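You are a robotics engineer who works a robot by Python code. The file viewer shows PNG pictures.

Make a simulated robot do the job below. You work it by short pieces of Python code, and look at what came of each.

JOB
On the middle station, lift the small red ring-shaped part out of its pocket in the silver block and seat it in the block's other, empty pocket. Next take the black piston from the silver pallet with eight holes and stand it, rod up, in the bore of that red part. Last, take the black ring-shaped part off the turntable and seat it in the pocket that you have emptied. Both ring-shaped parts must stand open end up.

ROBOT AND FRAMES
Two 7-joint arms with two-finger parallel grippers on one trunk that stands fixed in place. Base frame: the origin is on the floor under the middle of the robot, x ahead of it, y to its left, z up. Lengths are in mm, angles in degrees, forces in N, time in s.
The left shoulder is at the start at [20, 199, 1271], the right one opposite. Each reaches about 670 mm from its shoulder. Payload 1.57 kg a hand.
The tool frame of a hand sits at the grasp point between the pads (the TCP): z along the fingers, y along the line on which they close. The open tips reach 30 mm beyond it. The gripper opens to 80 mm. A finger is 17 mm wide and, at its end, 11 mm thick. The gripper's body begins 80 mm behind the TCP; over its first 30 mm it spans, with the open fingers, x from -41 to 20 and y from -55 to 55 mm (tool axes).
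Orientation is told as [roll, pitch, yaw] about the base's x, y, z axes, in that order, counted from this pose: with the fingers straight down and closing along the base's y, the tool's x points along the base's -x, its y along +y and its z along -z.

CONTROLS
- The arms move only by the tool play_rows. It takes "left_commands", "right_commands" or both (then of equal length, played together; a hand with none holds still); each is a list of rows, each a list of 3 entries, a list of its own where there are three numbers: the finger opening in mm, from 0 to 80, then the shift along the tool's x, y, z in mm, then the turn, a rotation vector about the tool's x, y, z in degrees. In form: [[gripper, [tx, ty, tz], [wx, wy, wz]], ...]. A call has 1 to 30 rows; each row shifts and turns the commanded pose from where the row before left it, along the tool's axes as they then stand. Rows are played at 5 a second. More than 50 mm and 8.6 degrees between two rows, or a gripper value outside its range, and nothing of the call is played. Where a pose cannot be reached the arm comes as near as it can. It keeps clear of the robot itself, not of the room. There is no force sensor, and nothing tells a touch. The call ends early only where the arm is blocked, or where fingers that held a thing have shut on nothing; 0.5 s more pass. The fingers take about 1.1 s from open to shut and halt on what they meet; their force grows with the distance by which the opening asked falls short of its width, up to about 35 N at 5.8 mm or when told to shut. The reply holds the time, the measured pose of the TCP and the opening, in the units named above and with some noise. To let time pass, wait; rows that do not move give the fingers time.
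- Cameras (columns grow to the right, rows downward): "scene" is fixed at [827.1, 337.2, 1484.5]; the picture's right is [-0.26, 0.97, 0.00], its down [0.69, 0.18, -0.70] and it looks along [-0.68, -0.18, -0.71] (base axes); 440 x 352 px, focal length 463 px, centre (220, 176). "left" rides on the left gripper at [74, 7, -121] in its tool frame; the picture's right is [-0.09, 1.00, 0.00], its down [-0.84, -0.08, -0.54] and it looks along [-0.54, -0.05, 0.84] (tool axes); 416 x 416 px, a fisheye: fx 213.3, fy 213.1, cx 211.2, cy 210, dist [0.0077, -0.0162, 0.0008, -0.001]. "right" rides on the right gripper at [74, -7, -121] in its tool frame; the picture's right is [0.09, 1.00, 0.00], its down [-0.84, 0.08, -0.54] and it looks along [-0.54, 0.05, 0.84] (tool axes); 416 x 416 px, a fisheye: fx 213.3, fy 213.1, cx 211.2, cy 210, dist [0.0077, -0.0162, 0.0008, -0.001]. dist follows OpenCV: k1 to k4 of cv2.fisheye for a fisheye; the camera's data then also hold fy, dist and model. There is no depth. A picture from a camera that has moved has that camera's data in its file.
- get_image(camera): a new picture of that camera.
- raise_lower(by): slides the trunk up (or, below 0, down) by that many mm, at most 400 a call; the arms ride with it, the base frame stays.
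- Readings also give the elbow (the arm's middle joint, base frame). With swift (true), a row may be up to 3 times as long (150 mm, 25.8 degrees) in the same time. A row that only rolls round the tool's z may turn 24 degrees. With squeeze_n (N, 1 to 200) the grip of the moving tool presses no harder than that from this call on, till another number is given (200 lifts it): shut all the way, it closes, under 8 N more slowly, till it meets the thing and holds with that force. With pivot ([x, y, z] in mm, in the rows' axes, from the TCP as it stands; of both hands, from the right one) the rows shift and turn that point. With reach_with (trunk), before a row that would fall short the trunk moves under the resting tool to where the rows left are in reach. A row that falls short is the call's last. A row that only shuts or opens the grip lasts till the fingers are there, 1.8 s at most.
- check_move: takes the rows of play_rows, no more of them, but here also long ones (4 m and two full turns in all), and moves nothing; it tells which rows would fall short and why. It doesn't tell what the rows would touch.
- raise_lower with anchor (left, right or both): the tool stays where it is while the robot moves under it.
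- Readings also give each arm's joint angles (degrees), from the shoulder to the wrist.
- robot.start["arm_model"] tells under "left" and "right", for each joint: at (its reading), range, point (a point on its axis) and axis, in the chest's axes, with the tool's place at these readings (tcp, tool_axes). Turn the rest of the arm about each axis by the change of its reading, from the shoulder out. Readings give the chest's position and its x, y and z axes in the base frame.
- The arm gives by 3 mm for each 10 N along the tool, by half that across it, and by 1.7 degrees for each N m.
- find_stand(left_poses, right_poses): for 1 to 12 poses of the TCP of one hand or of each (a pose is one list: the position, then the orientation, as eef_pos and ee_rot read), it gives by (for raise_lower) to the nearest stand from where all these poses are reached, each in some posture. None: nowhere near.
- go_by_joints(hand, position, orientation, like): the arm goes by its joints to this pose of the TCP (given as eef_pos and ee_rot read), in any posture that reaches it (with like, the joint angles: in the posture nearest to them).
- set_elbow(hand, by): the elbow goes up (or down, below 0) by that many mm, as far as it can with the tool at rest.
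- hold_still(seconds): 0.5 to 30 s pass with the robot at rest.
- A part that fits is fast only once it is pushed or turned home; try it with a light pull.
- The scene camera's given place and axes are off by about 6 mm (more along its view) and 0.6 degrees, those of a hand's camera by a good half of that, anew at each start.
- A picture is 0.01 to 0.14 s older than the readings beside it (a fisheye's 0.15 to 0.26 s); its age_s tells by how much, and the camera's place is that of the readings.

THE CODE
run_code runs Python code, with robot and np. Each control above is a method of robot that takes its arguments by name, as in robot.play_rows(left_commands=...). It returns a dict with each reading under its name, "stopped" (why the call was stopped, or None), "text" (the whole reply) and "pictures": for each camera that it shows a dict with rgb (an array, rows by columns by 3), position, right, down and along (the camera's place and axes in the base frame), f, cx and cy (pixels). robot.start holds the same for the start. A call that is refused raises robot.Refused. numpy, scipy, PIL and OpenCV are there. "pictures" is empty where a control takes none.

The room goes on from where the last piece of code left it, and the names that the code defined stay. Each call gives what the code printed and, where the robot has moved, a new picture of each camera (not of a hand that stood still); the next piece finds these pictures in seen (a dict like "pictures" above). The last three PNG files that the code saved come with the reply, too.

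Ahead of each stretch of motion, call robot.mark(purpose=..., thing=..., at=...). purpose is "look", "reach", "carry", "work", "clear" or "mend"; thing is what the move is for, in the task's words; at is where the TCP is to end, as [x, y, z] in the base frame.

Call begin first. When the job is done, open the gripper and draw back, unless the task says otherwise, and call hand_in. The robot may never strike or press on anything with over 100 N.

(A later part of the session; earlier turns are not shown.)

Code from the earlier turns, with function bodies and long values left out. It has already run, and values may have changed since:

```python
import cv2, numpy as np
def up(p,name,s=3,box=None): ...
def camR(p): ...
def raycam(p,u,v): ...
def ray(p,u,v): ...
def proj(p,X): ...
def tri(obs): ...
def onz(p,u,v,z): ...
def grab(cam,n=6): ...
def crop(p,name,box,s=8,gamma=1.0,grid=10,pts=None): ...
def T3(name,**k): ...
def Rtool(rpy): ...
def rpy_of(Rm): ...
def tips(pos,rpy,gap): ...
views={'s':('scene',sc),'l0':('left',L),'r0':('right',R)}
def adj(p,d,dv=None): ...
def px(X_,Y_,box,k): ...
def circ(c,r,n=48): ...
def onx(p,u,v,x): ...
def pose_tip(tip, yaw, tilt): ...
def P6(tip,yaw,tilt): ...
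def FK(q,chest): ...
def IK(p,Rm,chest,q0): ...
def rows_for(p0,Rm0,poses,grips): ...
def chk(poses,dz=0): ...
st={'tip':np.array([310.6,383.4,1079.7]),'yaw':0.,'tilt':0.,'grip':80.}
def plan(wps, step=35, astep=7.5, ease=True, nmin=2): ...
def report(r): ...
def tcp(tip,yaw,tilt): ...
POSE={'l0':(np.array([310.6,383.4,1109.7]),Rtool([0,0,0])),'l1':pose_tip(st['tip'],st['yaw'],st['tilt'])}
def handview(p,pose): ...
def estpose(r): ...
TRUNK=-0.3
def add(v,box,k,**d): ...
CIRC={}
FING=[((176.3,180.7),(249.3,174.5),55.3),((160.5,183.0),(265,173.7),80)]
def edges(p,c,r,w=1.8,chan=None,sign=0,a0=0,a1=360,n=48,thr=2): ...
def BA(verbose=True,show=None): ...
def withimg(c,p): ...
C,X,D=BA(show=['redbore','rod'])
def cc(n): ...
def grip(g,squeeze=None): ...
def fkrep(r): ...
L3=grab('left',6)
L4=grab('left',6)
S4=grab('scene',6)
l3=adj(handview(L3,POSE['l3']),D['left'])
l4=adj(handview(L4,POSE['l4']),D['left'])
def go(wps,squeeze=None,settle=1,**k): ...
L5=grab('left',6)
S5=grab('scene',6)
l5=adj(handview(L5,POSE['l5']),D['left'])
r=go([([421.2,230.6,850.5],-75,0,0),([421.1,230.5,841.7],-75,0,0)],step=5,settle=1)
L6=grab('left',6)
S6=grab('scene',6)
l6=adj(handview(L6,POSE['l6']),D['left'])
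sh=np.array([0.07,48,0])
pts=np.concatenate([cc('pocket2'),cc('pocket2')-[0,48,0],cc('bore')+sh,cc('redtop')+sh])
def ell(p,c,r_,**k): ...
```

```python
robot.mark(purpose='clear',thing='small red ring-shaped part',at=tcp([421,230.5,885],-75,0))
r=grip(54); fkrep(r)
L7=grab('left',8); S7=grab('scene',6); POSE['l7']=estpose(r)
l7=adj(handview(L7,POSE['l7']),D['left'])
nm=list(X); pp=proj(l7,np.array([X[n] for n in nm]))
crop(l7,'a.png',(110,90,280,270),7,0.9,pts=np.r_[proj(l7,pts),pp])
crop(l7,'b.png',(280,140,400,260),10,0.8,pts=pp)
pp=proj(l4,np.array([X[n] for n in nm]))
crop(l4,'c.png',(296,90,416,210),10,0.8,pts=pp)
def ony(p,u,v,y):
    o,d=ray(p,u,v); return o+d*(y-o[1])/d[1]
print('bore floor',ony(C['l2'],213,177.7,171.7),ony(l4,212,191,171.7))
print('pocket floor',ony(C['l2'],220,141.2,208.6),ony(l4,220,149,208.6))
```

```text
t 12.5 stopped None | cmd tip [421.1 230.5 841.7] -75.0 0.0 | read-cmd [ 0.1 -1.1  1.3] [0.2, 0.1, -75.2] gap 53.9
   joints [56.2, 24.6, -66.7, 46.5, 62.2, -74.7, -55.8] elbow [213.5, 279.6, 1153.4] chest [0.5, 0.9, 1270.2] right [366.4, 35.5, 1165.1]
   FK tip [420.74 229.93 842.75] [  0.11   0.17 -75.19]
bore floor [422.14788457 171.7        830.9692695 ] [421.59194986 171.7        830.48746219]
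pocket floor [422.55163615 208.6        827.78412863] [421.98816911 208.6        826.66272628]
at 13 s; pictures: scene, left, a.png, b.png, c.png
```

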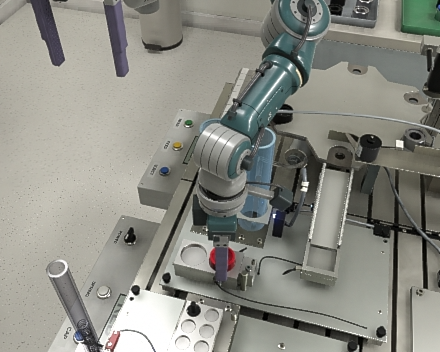

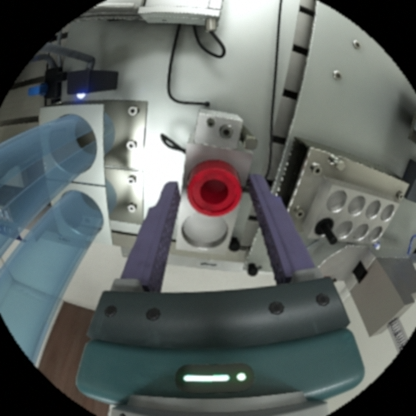

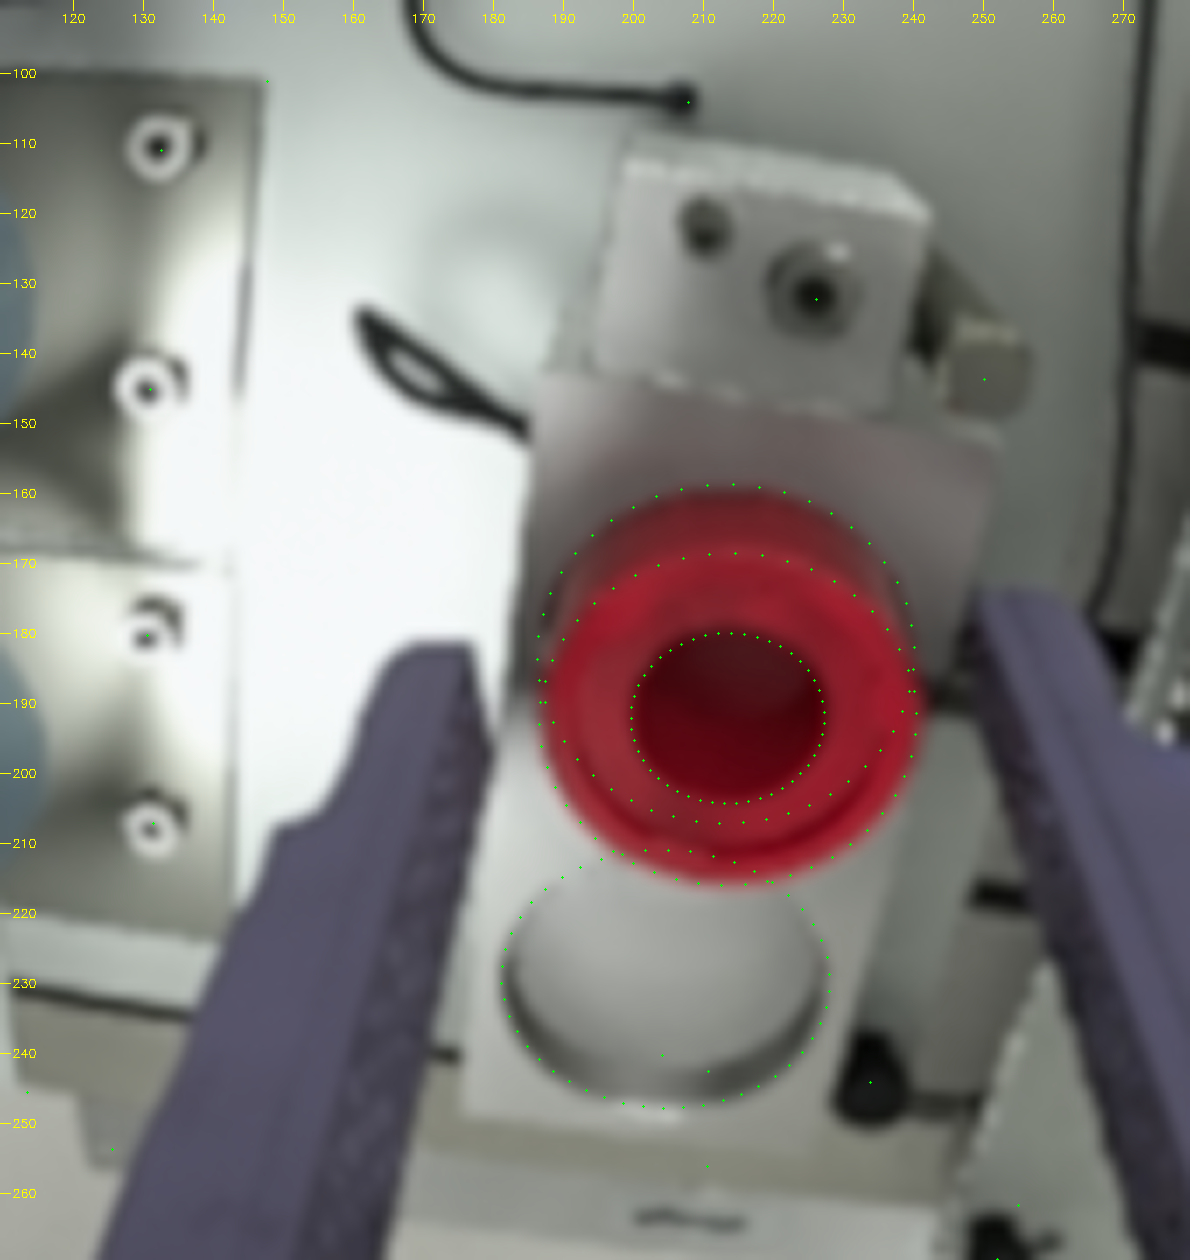

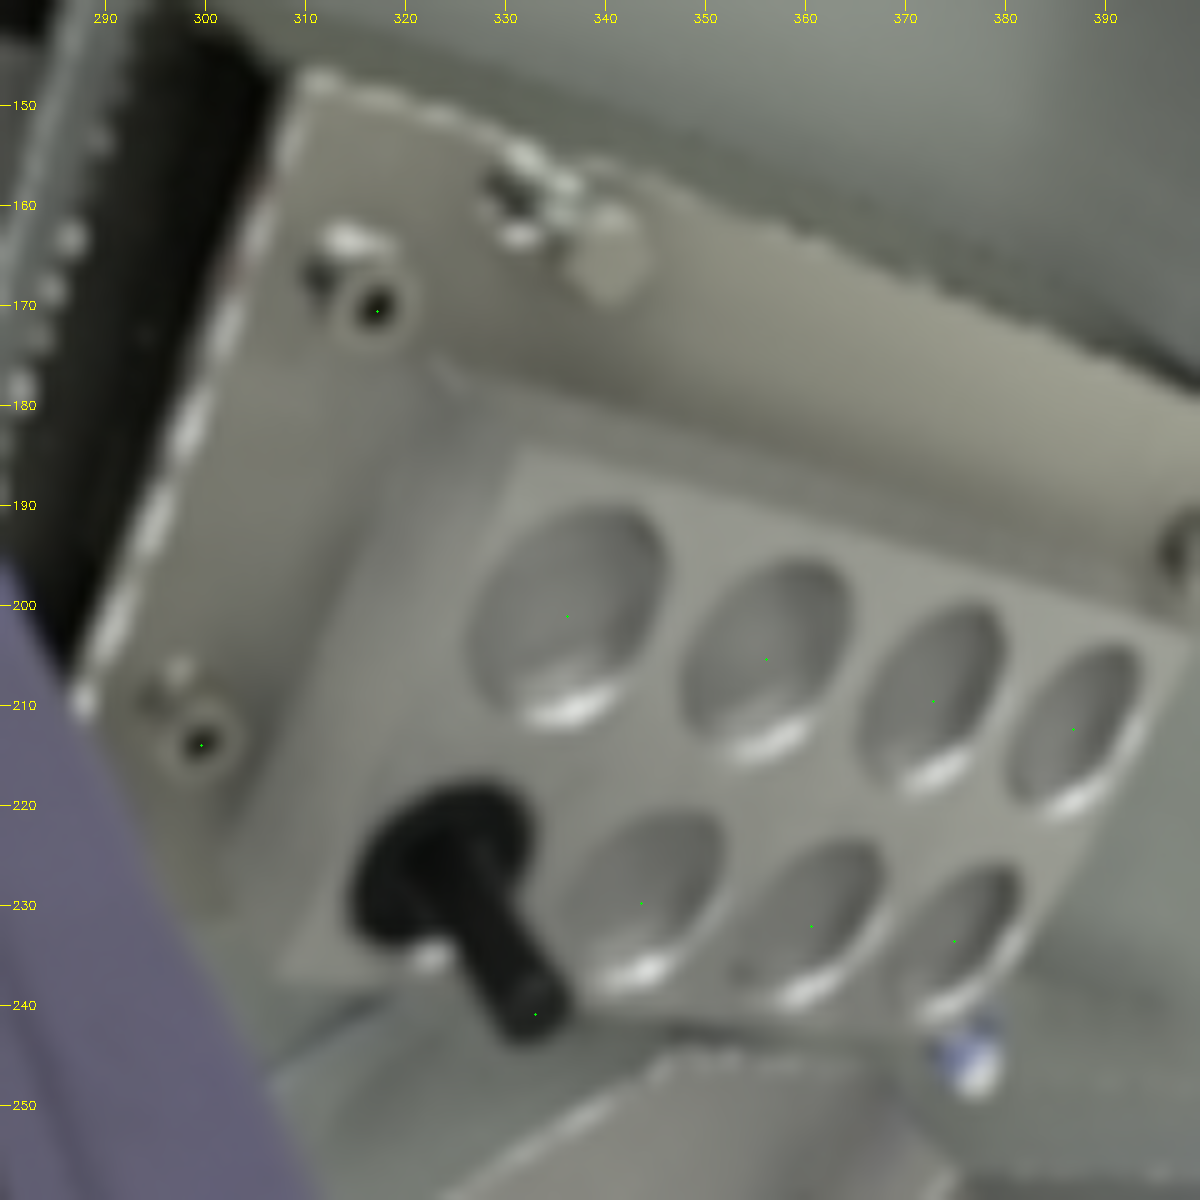

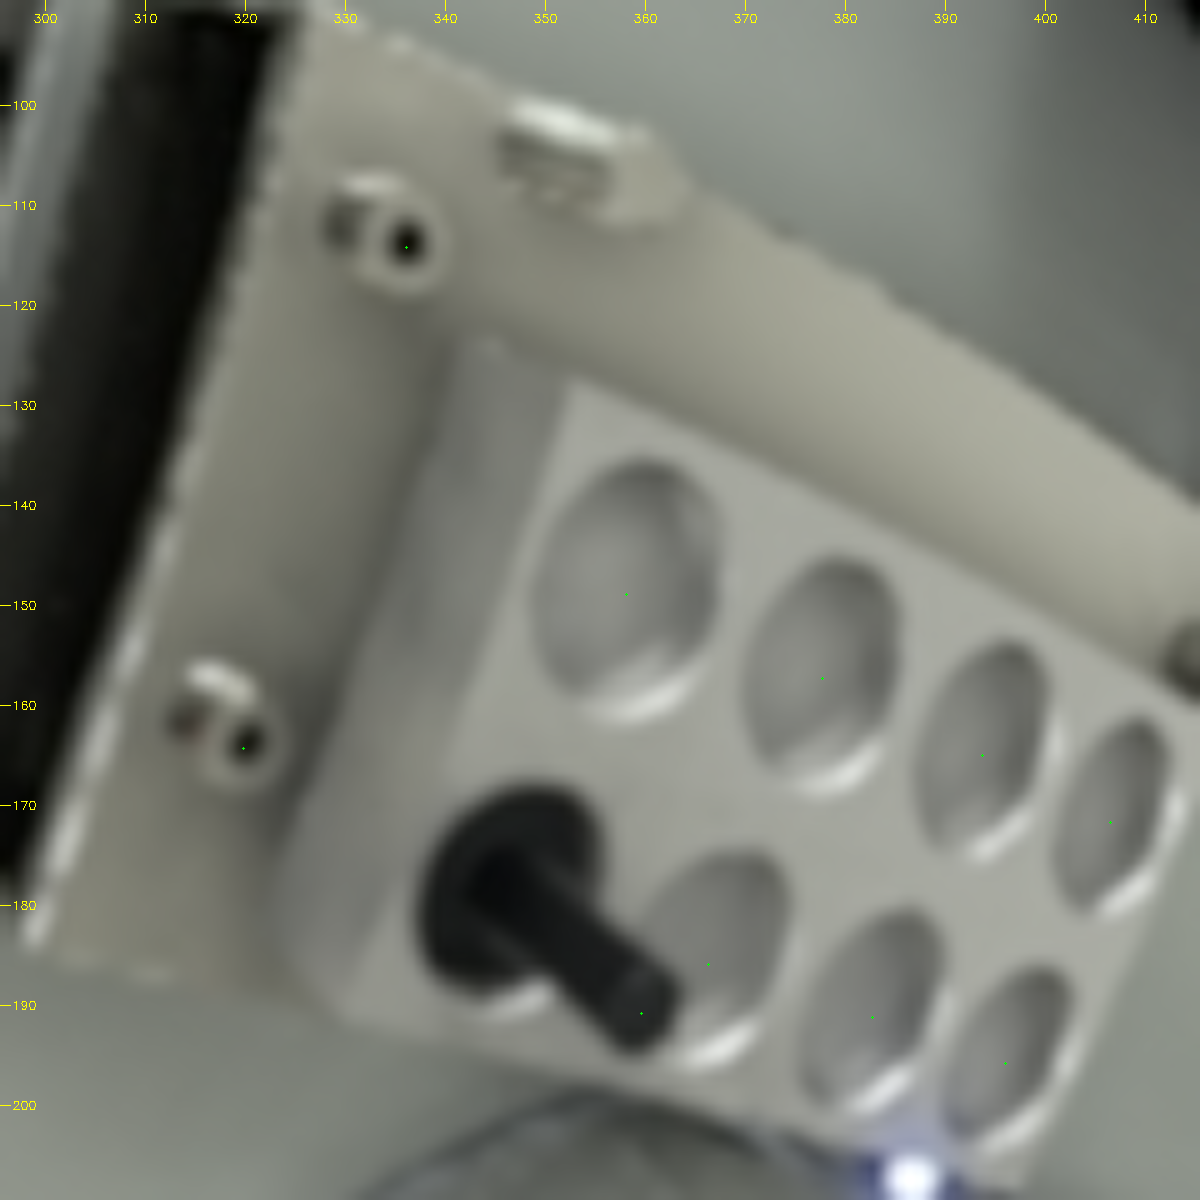

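```python
views['l4']=('left',handview(L4,POSE['l4'])); views['l7']=('left',handview(L7,POSE['l7']))
add('l7',(110,90),7,ms4=(159,147),ms3=(147,389),ms2=(146,636),ms1=(151,829),c2end=(682,101),cbig=(814,295),hex=(987,377),knob3=(870,1087,.7),mpc=(266,80,.7))
add('l7',(280,140),10,psA=(377,308),psB=(201,743),rod=(531,1009),h01=(567,615),h11=(766,659),h21=(932,699),h31=(1075,730),h10=(640,900),h20=(810,922),h30=(955,940))
add('l4',(296,90),10,psA=(407,243),psB=(246,742),rod=(642,1007),h01=(626,590),h11=(821,675),h21=(982,750),h31=(1113,816),h10=(710,957),h20=(871,1009),h30=(1009,1057))
c=(421,230,852.7)
CIRC['bore2']={'init':(*c,10.3),'obs':{'l7':edges(l7,c,10.3,w=2.5,chan=(1,0,0),sign=1)}}
c=(421,182,838.6)
CIRC['pocket1']={'init':(*c,21.5),'obs':{'l7':edges(l7,c,21.3,w=2.,sign=1,a0=165,a1=375,n=36),'s':edges(withimg(C['s'],S7),c,21.3,w=2.,sign=1,a0=110,a1=310,n=36)}}
CIRC['pocket2']['obs']['l4']=np.r_[edges(l4,(421,230,838.6),21.4,w=2,sign=1,a0=15,a1=225,n=40),edges(l4,(421,230,838.6),21.4,w=2,sign=-1,a0=262,a1=305,n=10)]
r=go([([421,230.5,872],-75,0,54)],step=20,settle=0,ease=False)
robot.mark(purpose='reach',thing='black piston',at=tcp([525.5,215.3,871],0,22))
r=go([([445,227,900],-60,4,48),([495,219,908],-20,16,32),([523,215.6,895],0,22,26),([524.5,215.6,889],0,22,26)],step=25,settle=1)
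L8=grab('left',8); S8=grab('scene',8); POSE['l8']=estpose(r)
l8=adj(handview(L8,POSE['l8']),D['left'])
nm=list(X); pp=proj(l8,np.array([X[n] for n in nm]))
crop(l8,'a.png',(150,110,290,260),8,0.8,pts=pp)
crop(S8,'b.png',(140,200,280,352),8,0.8)
crop(l8,'c.png',(110,0,330,130),6,0.8,pts=pp)
```

```text
2 rows
t 13.3 stopped None | cmd tip [421.  230.5 872. ] -75.0 0.0 | read-cmd [-0.5 -0.6  0.5] [0.2, 0.1, -75.2] gap 53.9
   joints [59.2, 29.3, -69.4, 55.9, 65.1, -78.8, -50.9] elbow [214.7, 294.0, 1163.9] chest [0.5, 0.9, 1270.5] right [366.4, 35.5, 1165.1]
   FK tip [420.26 229.83 872.08] [  0.21   0.26 -75.14]
Traceback (most recent call last):
  File "code21", line 13, in <module>
    r=go([([445,227,900],-60,4,48),([495,219,908],-20,16,32),([523,215.6,895],0,22,26),([524.5,215.6,889],0,22,26)],step=25,settle=1)
  File "code18", line 7, in go
    r=robot.play_rows(left_commands=rows,**kw)
Refused: row 10 steps farther than a row can; nothing moved
at 13 s; pictures: scene, left
```

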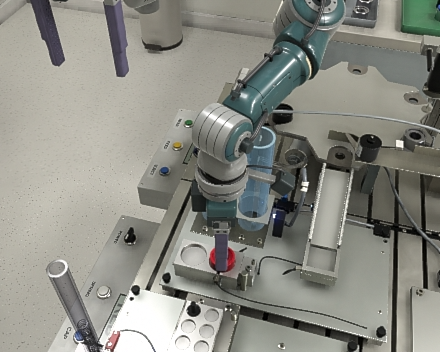

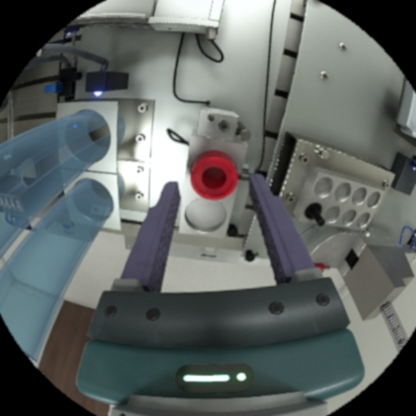

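```python
_plan=plan
def plan(wps,step=35,astep=7.5,**k):
    for i in range(20):
        rows,Q=_plan(wps,step=step,astep=astep,**k)
        if max(np.linalg.norm(x[1]) for x in rows)<49 and max(np.linalg.norm(x[2]) for x in rows)<8.4: return rows,Q
        astep*=.95; step*=.98
r=go([([445,227,897],-60,4,48),([495,219,906],-20,16,32),([523,215.6,895],0,22,26),([524.5,215.6,889],0,22,26)],step=25,settle=1)
L8=grab('left',8); S8=grab('scene',8); POSE['l8']=estpose(r)
l8=adj(handview(L8,POSE['l8']),D['left'])
nm=list(X); pp=proj(l8,np.array([X[n] for n in nm]))
crop(l8,'a.png',(150,110,290,260),8,0.8,pts=pp)
crop(S8,'b.png',(140,200,280,352),8,0.8)
crop(l8,'c.png',(110,0,330,130),6,0.8,pts=pp)
```

```text
16 rows
t 16.9 stopped None | cmd tip [524.5 215.6 889. ] 0.0 22.0 | read-cmd [0.24 0.1  1.78] [-0.1, -22.0, 0.0] gap 25.9
   joints [57.7, 21.2, -58.3, 46.0, 48.2, -61.0, 21.3] elbow [222.3, 263.9, 1160.1] chest [0.5, 0.9, 1270.5] right [366.3, 35.5, 1165.1]
   FK tip [524.21 215.02 889.8 ] [ -0.05 -21.95  -0.09]
at 17 s; pictures: scene, left, a.png, b.png, c.png
```

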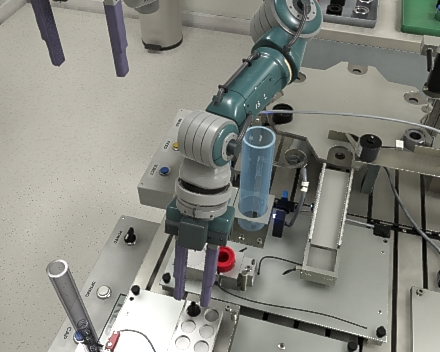

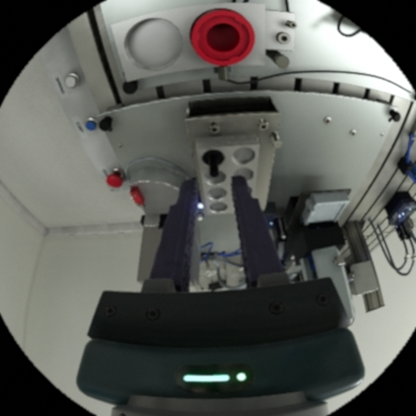

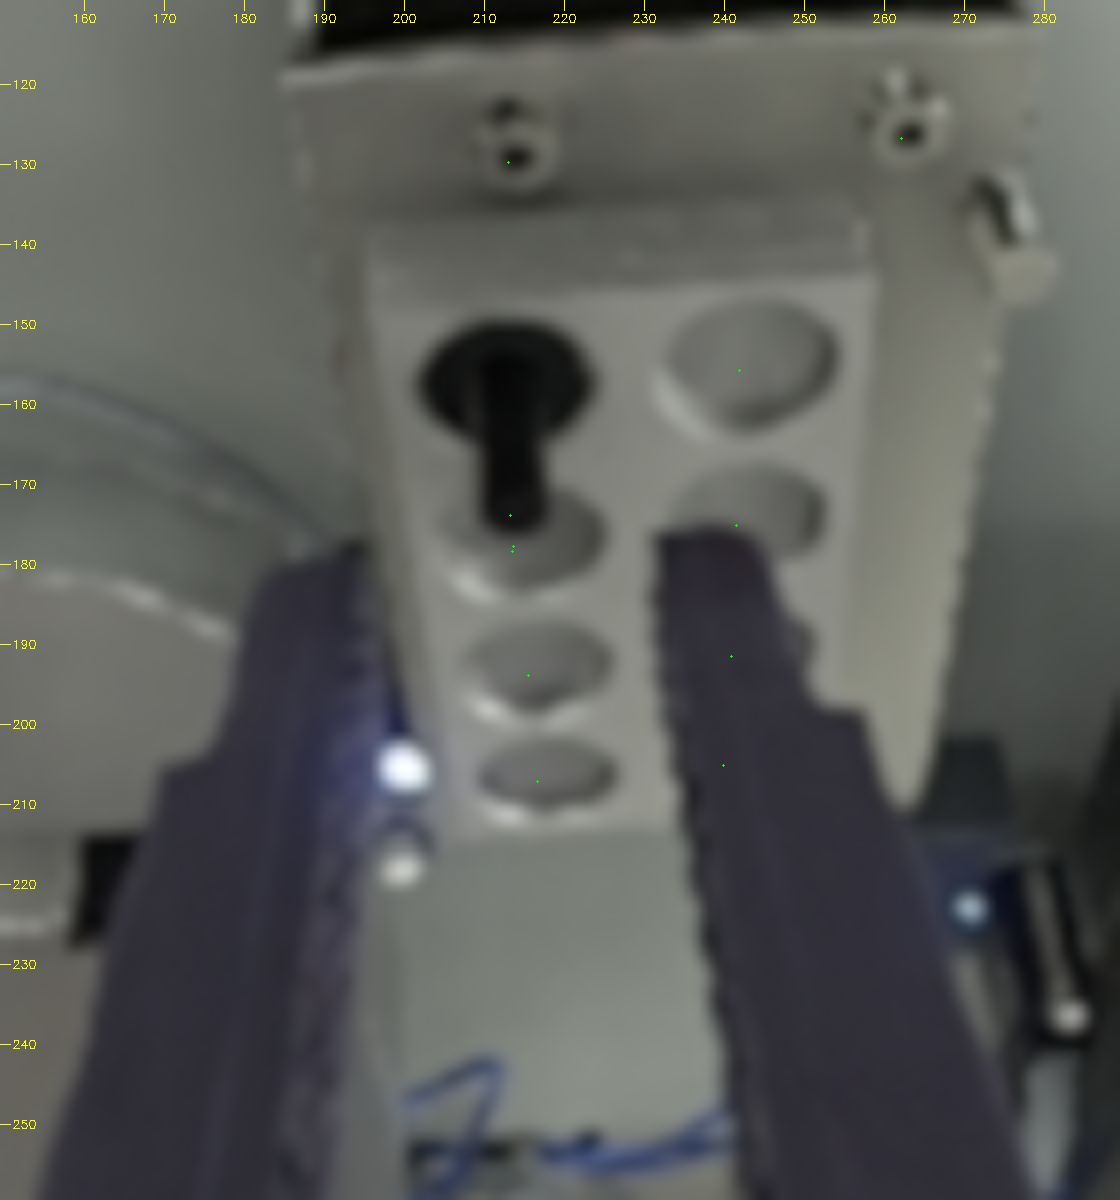

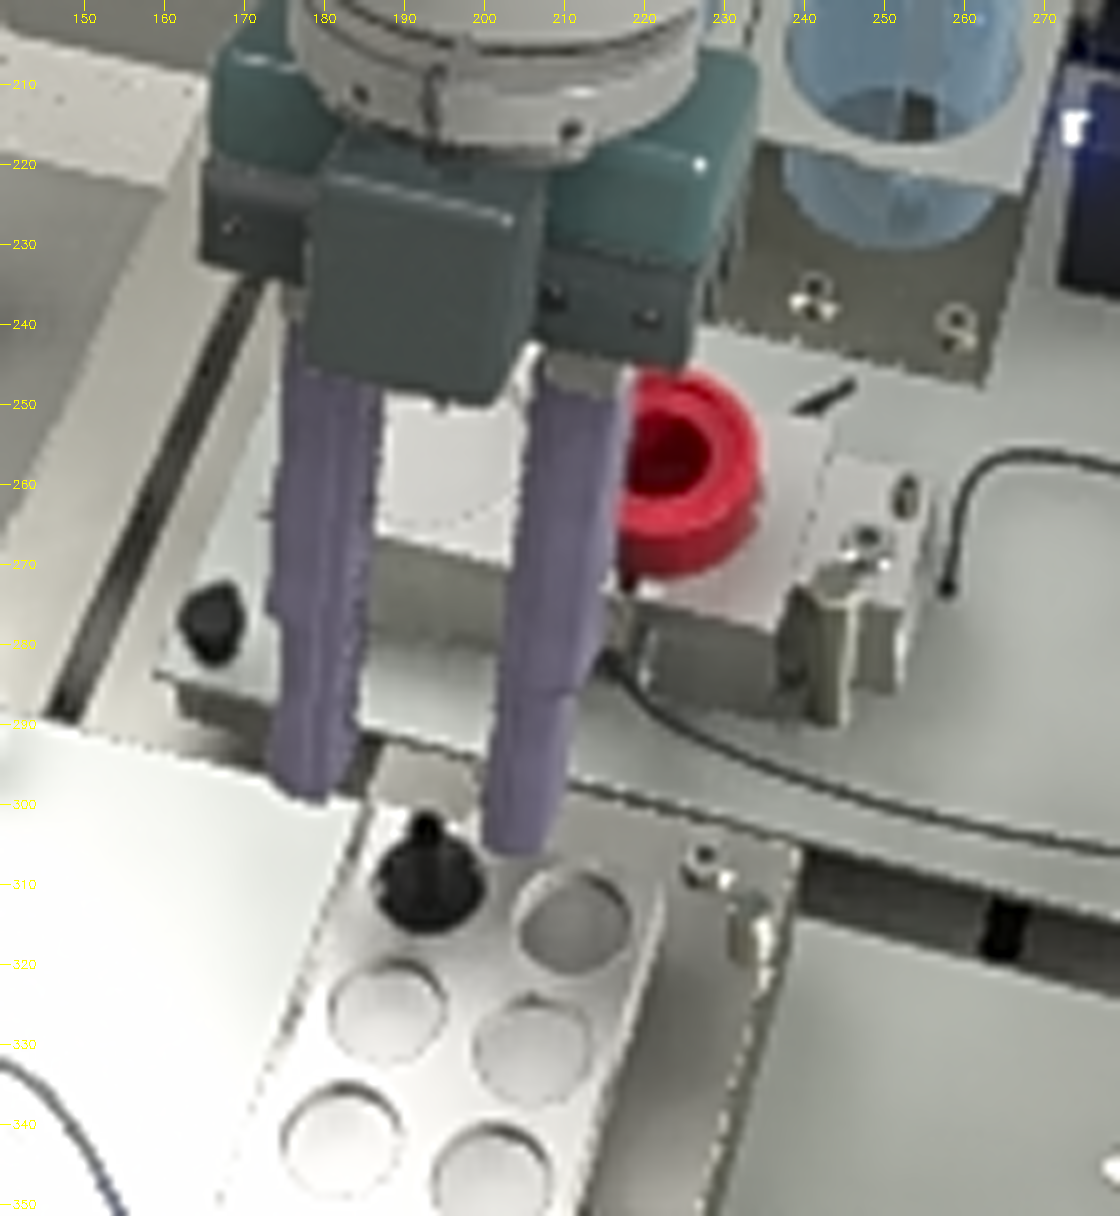

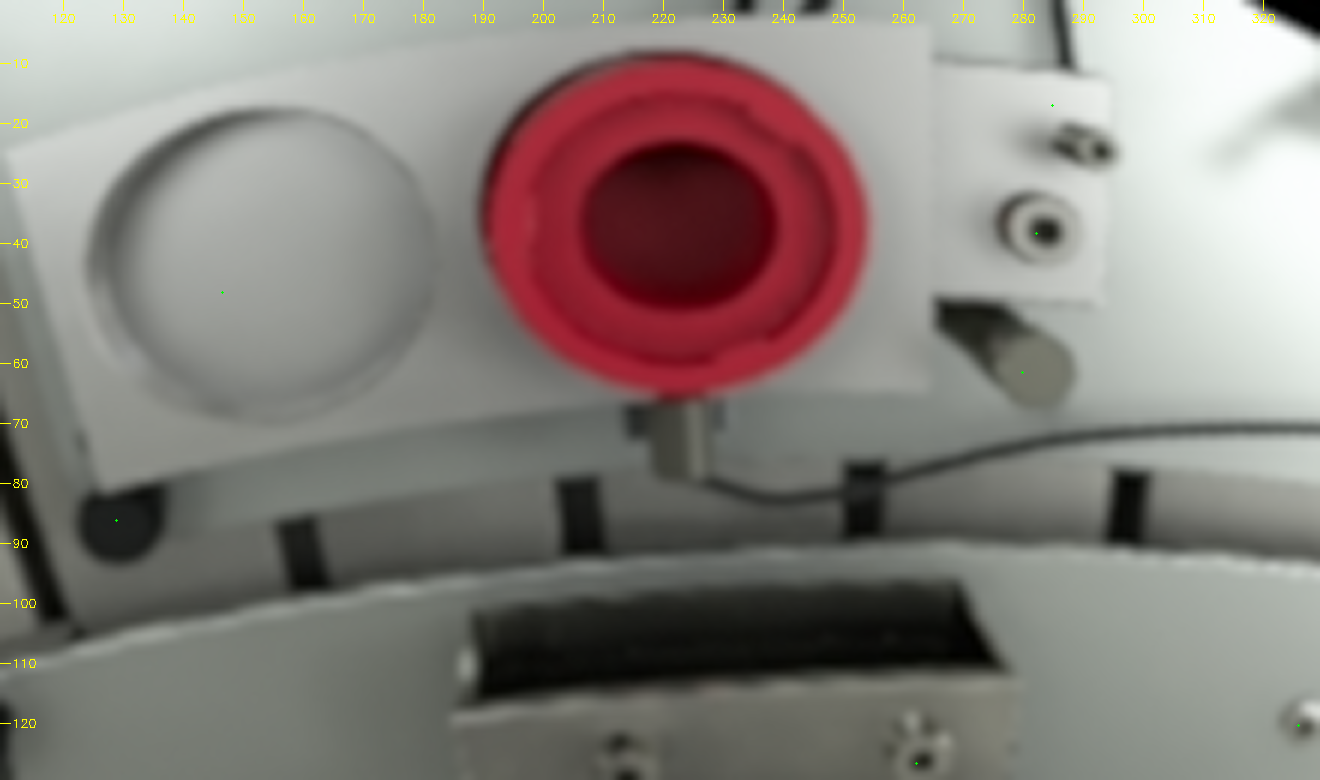

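```python
views['l8']=('left',handview(L8,POSE['l8']))
add('l8',(150,110),8,psA=(908,134),psB=(516,158),rod=(514,508),h01=(747,367),h10=(522,545,.6),h20=(537,671,.6),h30=(545,780,.6))
add('l8',(110,0),6,cbig=(1045,231),hex=(1035,371),knob3=(120,521,.6),screw5=(1305,721,.6))
FING.append(((194.7,177.6),(231,176),25.9))
c=(421,230,852.7)
CIRC['bore2']['obs']['l8']=edges(l8,c,10.3,w=2.5,chan=(1,0,0),sign=1)
CIRC['bore2']['obs']['s']=edges(withimg(C['s'],S8),c,10.3,w=2.5,chan=(1,0,0),sign=1,a0=-5,a1=205,n=30)
CIRC['pocket1']['obs']['l8']=edges(l8,(421,182.5,838.6),21.3,w=2.,sign=1,a0=100,a1=265,n=30)
c=(523.5,215.6,857)
CIRC['disc']={'init':(*c,9.8),'obs':{'l8':edges(l8,c,9.8,w=2,sign=1,a0=40,a1=320,n=36),
  'l7':edges(l7,c,9.8,w=2,sign=1,a0=10,a1=280,n=36),'l4':edges(l4,c,9.8,w=2,sign=1,a0=25,a1=295,n=36),
  's':edges(C['s'],c,9.8,w=2,sign=1,a0=-60,a1=150,n=30)}}
C,X,D=BA(show=['redbore','rod','h01','h10','h11','psA','psB'])
crop(C['l8'],'a.png',(190,135,260,195),14,0.6,pts=proj(C['l8'],np.r_[cc('disc'),circ(X['rod'],3.6,16)]))
crop(C['l7'],'b.png',(300,200,360,260),14,0.6,pts=proj(C['l7'],np.r_[cc('disc'),circ(X['rod'],3.6,16)]))
crop(C['s'],'c.png',(175,290,225,335),18,0.6,pts=proj(C['s'],np.r_[cc('disc'),circ(X['rod'],3.6,16)]))
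```

```text
scene [-0.49  2.96  8.89 -0.87 -0.13 -0.6 ] +- [1.76 2.15 1.39 0.17 0.14 0.11]
left [-2.17 -1.01 -0.32 -0.04  0.04  0.15] +- [0.36 0.61 0.67 0.1  0.11 0.13]
right [ 0.8   0.01 -1.04 -0.07  0.21 -0.15] +- [1.5  1.43 1.21 0.16 0.17 0.18]
l0 [-0.04 -0.    0.28 -0.01 -0.   -0.  ]
r0 [-0.01  0.01  0.02  0.01 -0.01  0.02]
l1 [ 0.11 -0.04 -0.52 -0.05  0.03  0.  ]
l2 [-0.16  0.25  0.23  0.04  0.01  0.  ]
l4 [-0.1  -0.01  0.    0.02 -0.02 -0.08]
l7 [ 0.06 -0.05 -0.09  0.01 -0.02  0.01]
l8 [ 0.11 -0.15  0.1  -0.03 -0.03  0.03]
finger [ 8.13633977  0.9834806  29.62988461]
redbore [420.6 182.5 852.9] [0.4 0.5 1.3] {'s': [0.0, 0.1], 'l0': [0.0, 0.1], 'r0': [-0.1, 0.2], 'l2': [-0.2, 0.2], 'l1': [0.0, -0.3]}
psA [499.4 261.6 847.5] [0.5 0.4 1.1] {'l2': [-0.1, -0.1], 's': [0.1, 0.1], 'l1': [0.1, 0.3], 'l7': [-0.1, 0.1], 'l4': [-0.0, -0.1], 'l8': [0.1, 0.1]}
psB [499.3 219.6 847.6] [0.5 0.4 1.1] {'l2': [0.0, -0.0], 's': [0.1, 0.1], 'l7': [-0.1, 0.0], 'l4': [-0.0, 0.1], 'l8': [0.1, -0.0]}
rod [522.9 216.2 877. ] [0.6 0.4 1. ] {'l2': [-0.3, 0.1], 's': [0.2, 0.3], 'l1': [-0.1, 0.0], 'l7': [0.1, 0.2], 'l4': [-0.1, -0.0], 'l8': [0.2, 0.1]}
h01 [523.1 242.8 857.1] [0.6 0.4 1. ] {'l2': [-0.1, -0.1], 's': [-0.2, -0.2], 'l1': [0.3, 0.0], 'l7': [-0.1, -0.0], 'l4': [0.2, -0.1], 'l8': [-0.1, -0.0]}
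h11 [548.1 242.8 857.1] [0.6 0.5 1. ] {'l2': [0.0, 0.2], 's': [-0.1, -0.0], 'l1': [-0.1, -0.1], 'l7': [-0.1, -0.0], 'l4': [0.2, -0.1]}
h10 [548.1 215.8 857.5] [0.6 0.5 1. ] {'l2': [0.1, -0.3], 's': [-0.4, -0.1], 'l1': [0.0, -0.2], 'l7': [0.1, 0.1], 'l4': [0.0, 0.1], 'l8': [-0.2, -0.4]}
known s [ 0.1 -0.1]
known s [ 0.  -0.5]
circle bore [420.63 182.41 853.29  10.3 ] {'s': (48, -0.03, 0.09), 'l1': (48, -0.1, 0.11), 'l2': (48, 0.08, 0.14)}
circle pocket2 [420.59 230.26 839.32  21.76] {'l2': (53, -0.17, 0.24), 'l1': (20, 0.2, 0.24), 's': (33, -0.05, 0.3), 'l4': (50, 0.1, 0.31)}
circle redtop [420.65 182.64 855.52  19.87] {'l2': (40, 0.16, 0.41), 's': (40, -0.11, 0.18)}
circle bore2 [420.91 230.97 853.43  10.39] {'l7': (48, -0.02, 0.16), 'l8': (48, 0.05, 0.12), 's': (30, -0.09, 0.12)}
circle pocket1 [420.69 182.72 839.35  21.56] {'l7': (36, 0.09, 0.37), 's': (36, 0.1, 0.2), 'l8': (30, -0.16, 0.19)}
circle disc [523.26 216.17 857.15   9.63] {'l8': (36, -0.03, 0.15), 'l7': (36, -0.08, 0.17), 'l4': (36, -0.0, 0.14), 's': (30, 0.19, 0.18)}
at 17 s; pictures: a.png, b.png, c.png
```

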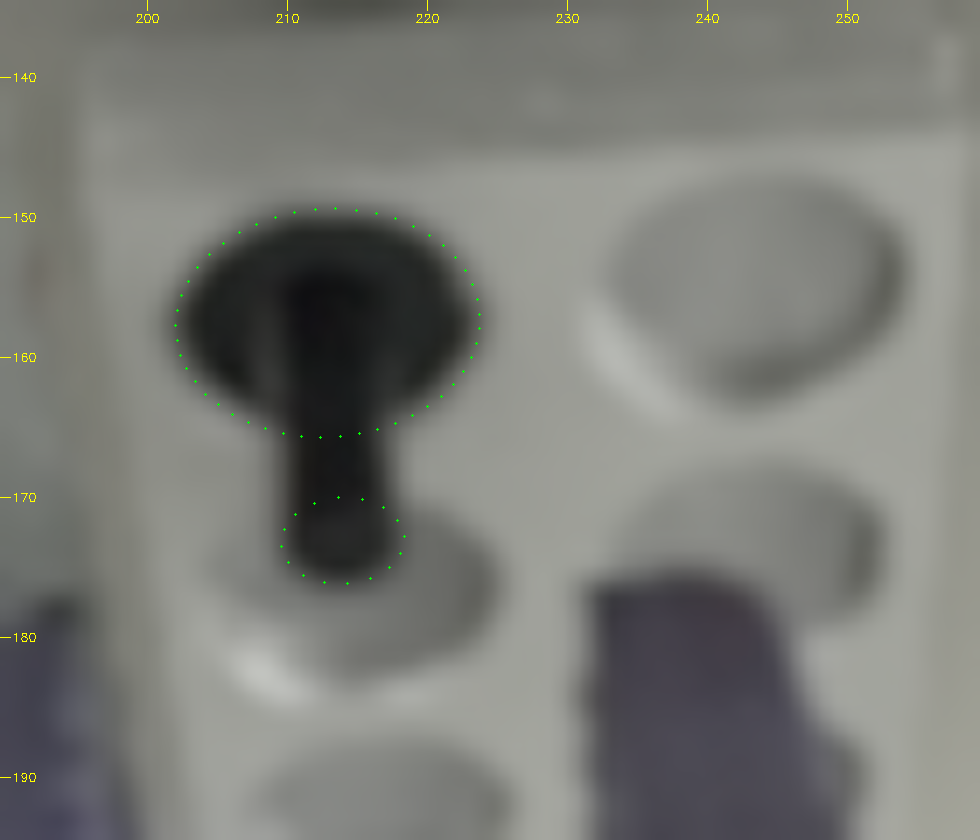

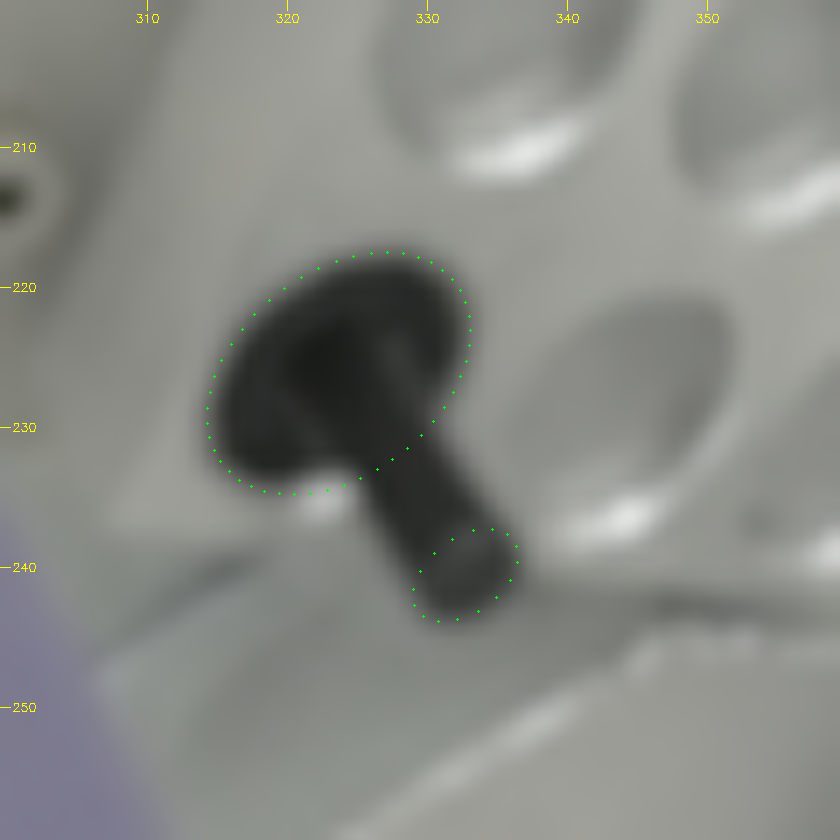

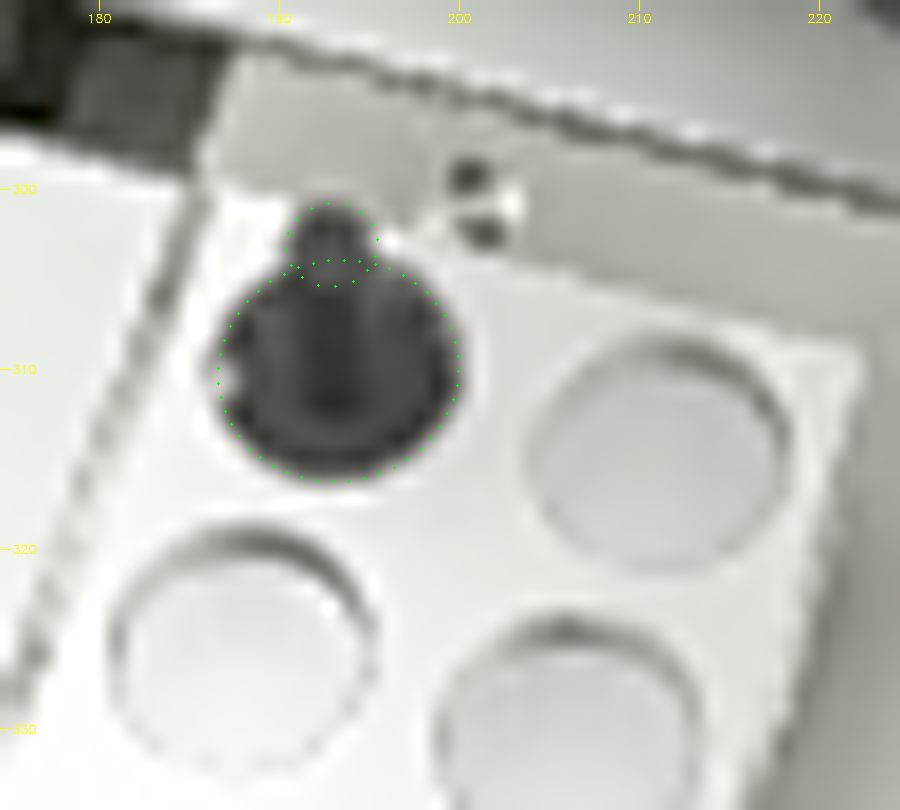

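```python
r=go([([525.1,216.6,869.5],0,22,22)],step=8,settle=1)
L9=grab('left',6); POSE['l9']=estpose(r)
l9=adj(handview(L9,POSE['l9']),D['left'])
crop(l9,'a.png',(180,135,260,215),12,0.6,pts=proj(l9,np.r_[cc('disc'),circ(X['rod'],3.6,16),[X['psB'],X['h01']]]))
tv=adj(handview(L9,(np.zeros(3),np.eye(3))),D['left'])
print('est tip',POSE['l9'][0]+30*POSE['l9'][1][:,2],'rod top in tool',POSE['l9'][1].T@(X['rod']-POSE['l9'][0]))
S9=grab('scene',6); crop(S9,'b.png',(165,280,235,340),14,0.7)
```

```text
6 rows
t 18.3 stopped None | cmd tip [525.1 216.6 869.5] 0.0 22.0 | read-cmd [-0.36 -1.1   0.48] [-0.1, -22.0, -0.1] gap 22.4
   joints [57.4, 17.5, -57.9, 37.1, 48.6, -56.0, 17.3] elbow [225.3, 248.3, 1153.5] chest [0.5, 0.9, 1270.5] right [366.3, 35.5, 1165.2]
   FK tip [525.53 216.46 869.57] [ -0.03 -21.96  -0.05]
est tip [525.20458513 216.1796238  869.68083442] rod top in tool [-0.58475499  0.05742759 22.34821259]
at 18 s; pictures: scene, left, a.png, b.png
```

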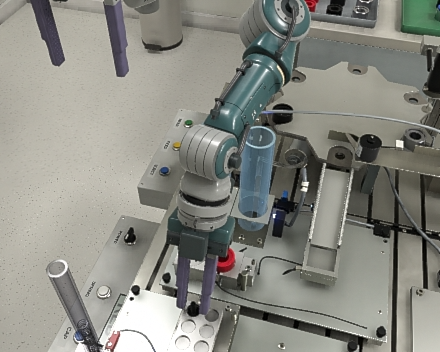

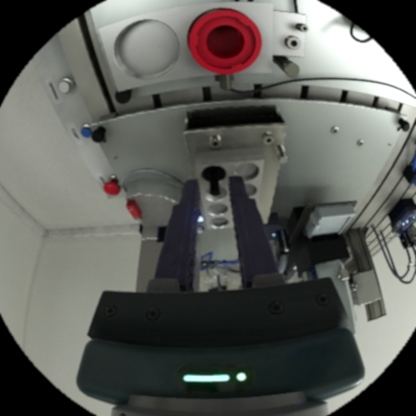

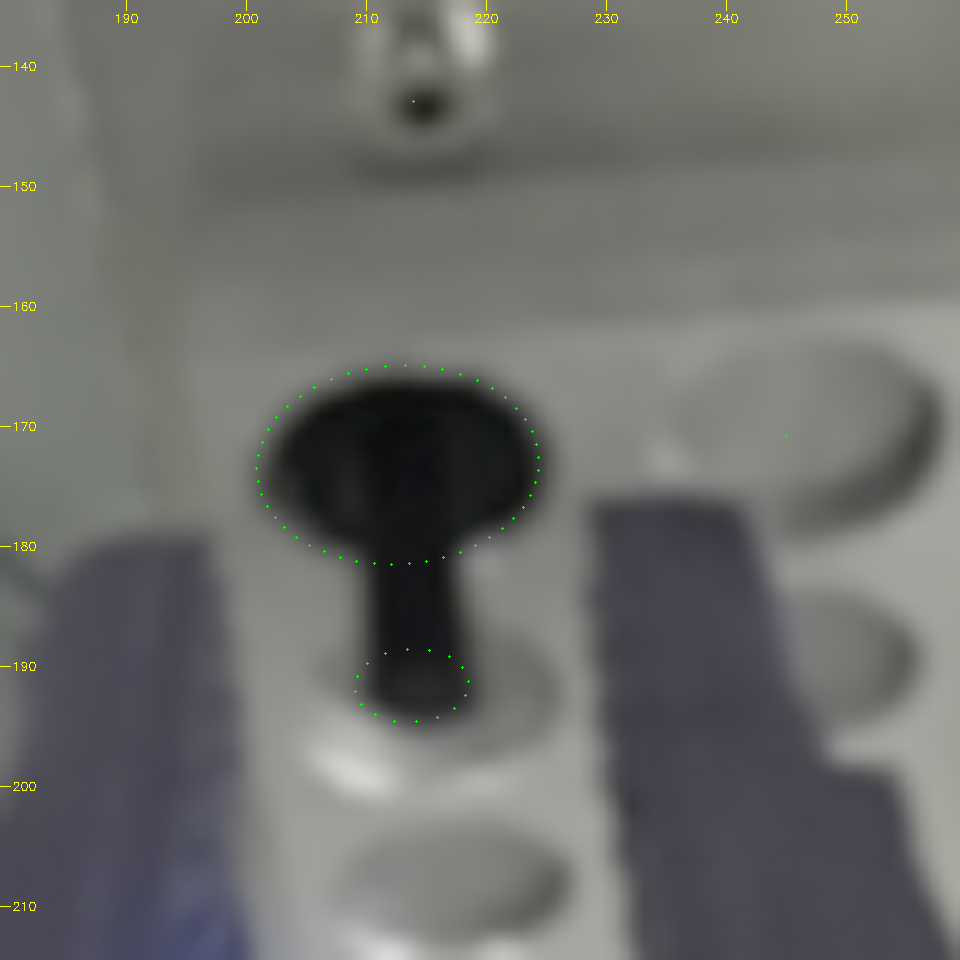

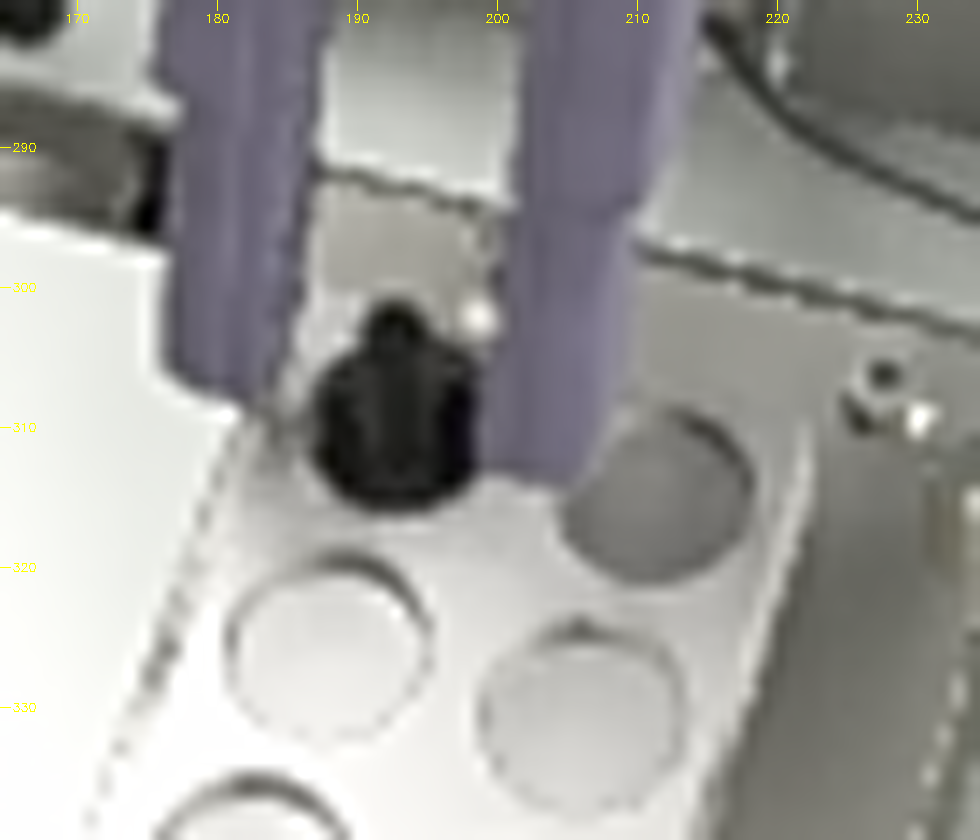

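```python
r=grip(0,14); fkrep(r)
L10=grab('left',8); S10=grab('scene',6); POSE['l10']=estpose(r)
l10=adj(handview(L10,POSE['l10']),D['left'])
nm=list(X); pp=proj(l10,np.array([X[n] for n in nm]))
crop(l10,'a.png',(180,135,260,215),12,0.6,pts=proj(l10,np.r_[cc('disc'),circ(X['rod'],3.6,16),[X['psB'],X['h01']]]))
crop(S10,'b.png',(165,280,235,340),14,0.7)
crop(l10,'c.png',(100,0,320,190),6,0.8,pts=pp)
```

```text
t 19.7 stopped None | cmd tip [525.1 216.6 869.5] 0.0 22.0 | read-cmd [-0.36 -1.    0.48] [-0.1, -22.0, -0.1] gap 6.6
   joints [57.3, 17.5, -57.9, 37.2, 48.6, -56.0, 17.3] elbow [225.3, 248.3, 1153.5] chest [0.5, 0.9, 1270.5] right [366.4, 35.5, 1165.1]
   FK tip [525.03 215.88 868.97] [ -0.07 -21.91  -0.12]
at 20 s; pictures: scene, left, a.png, b.png, c.png
```

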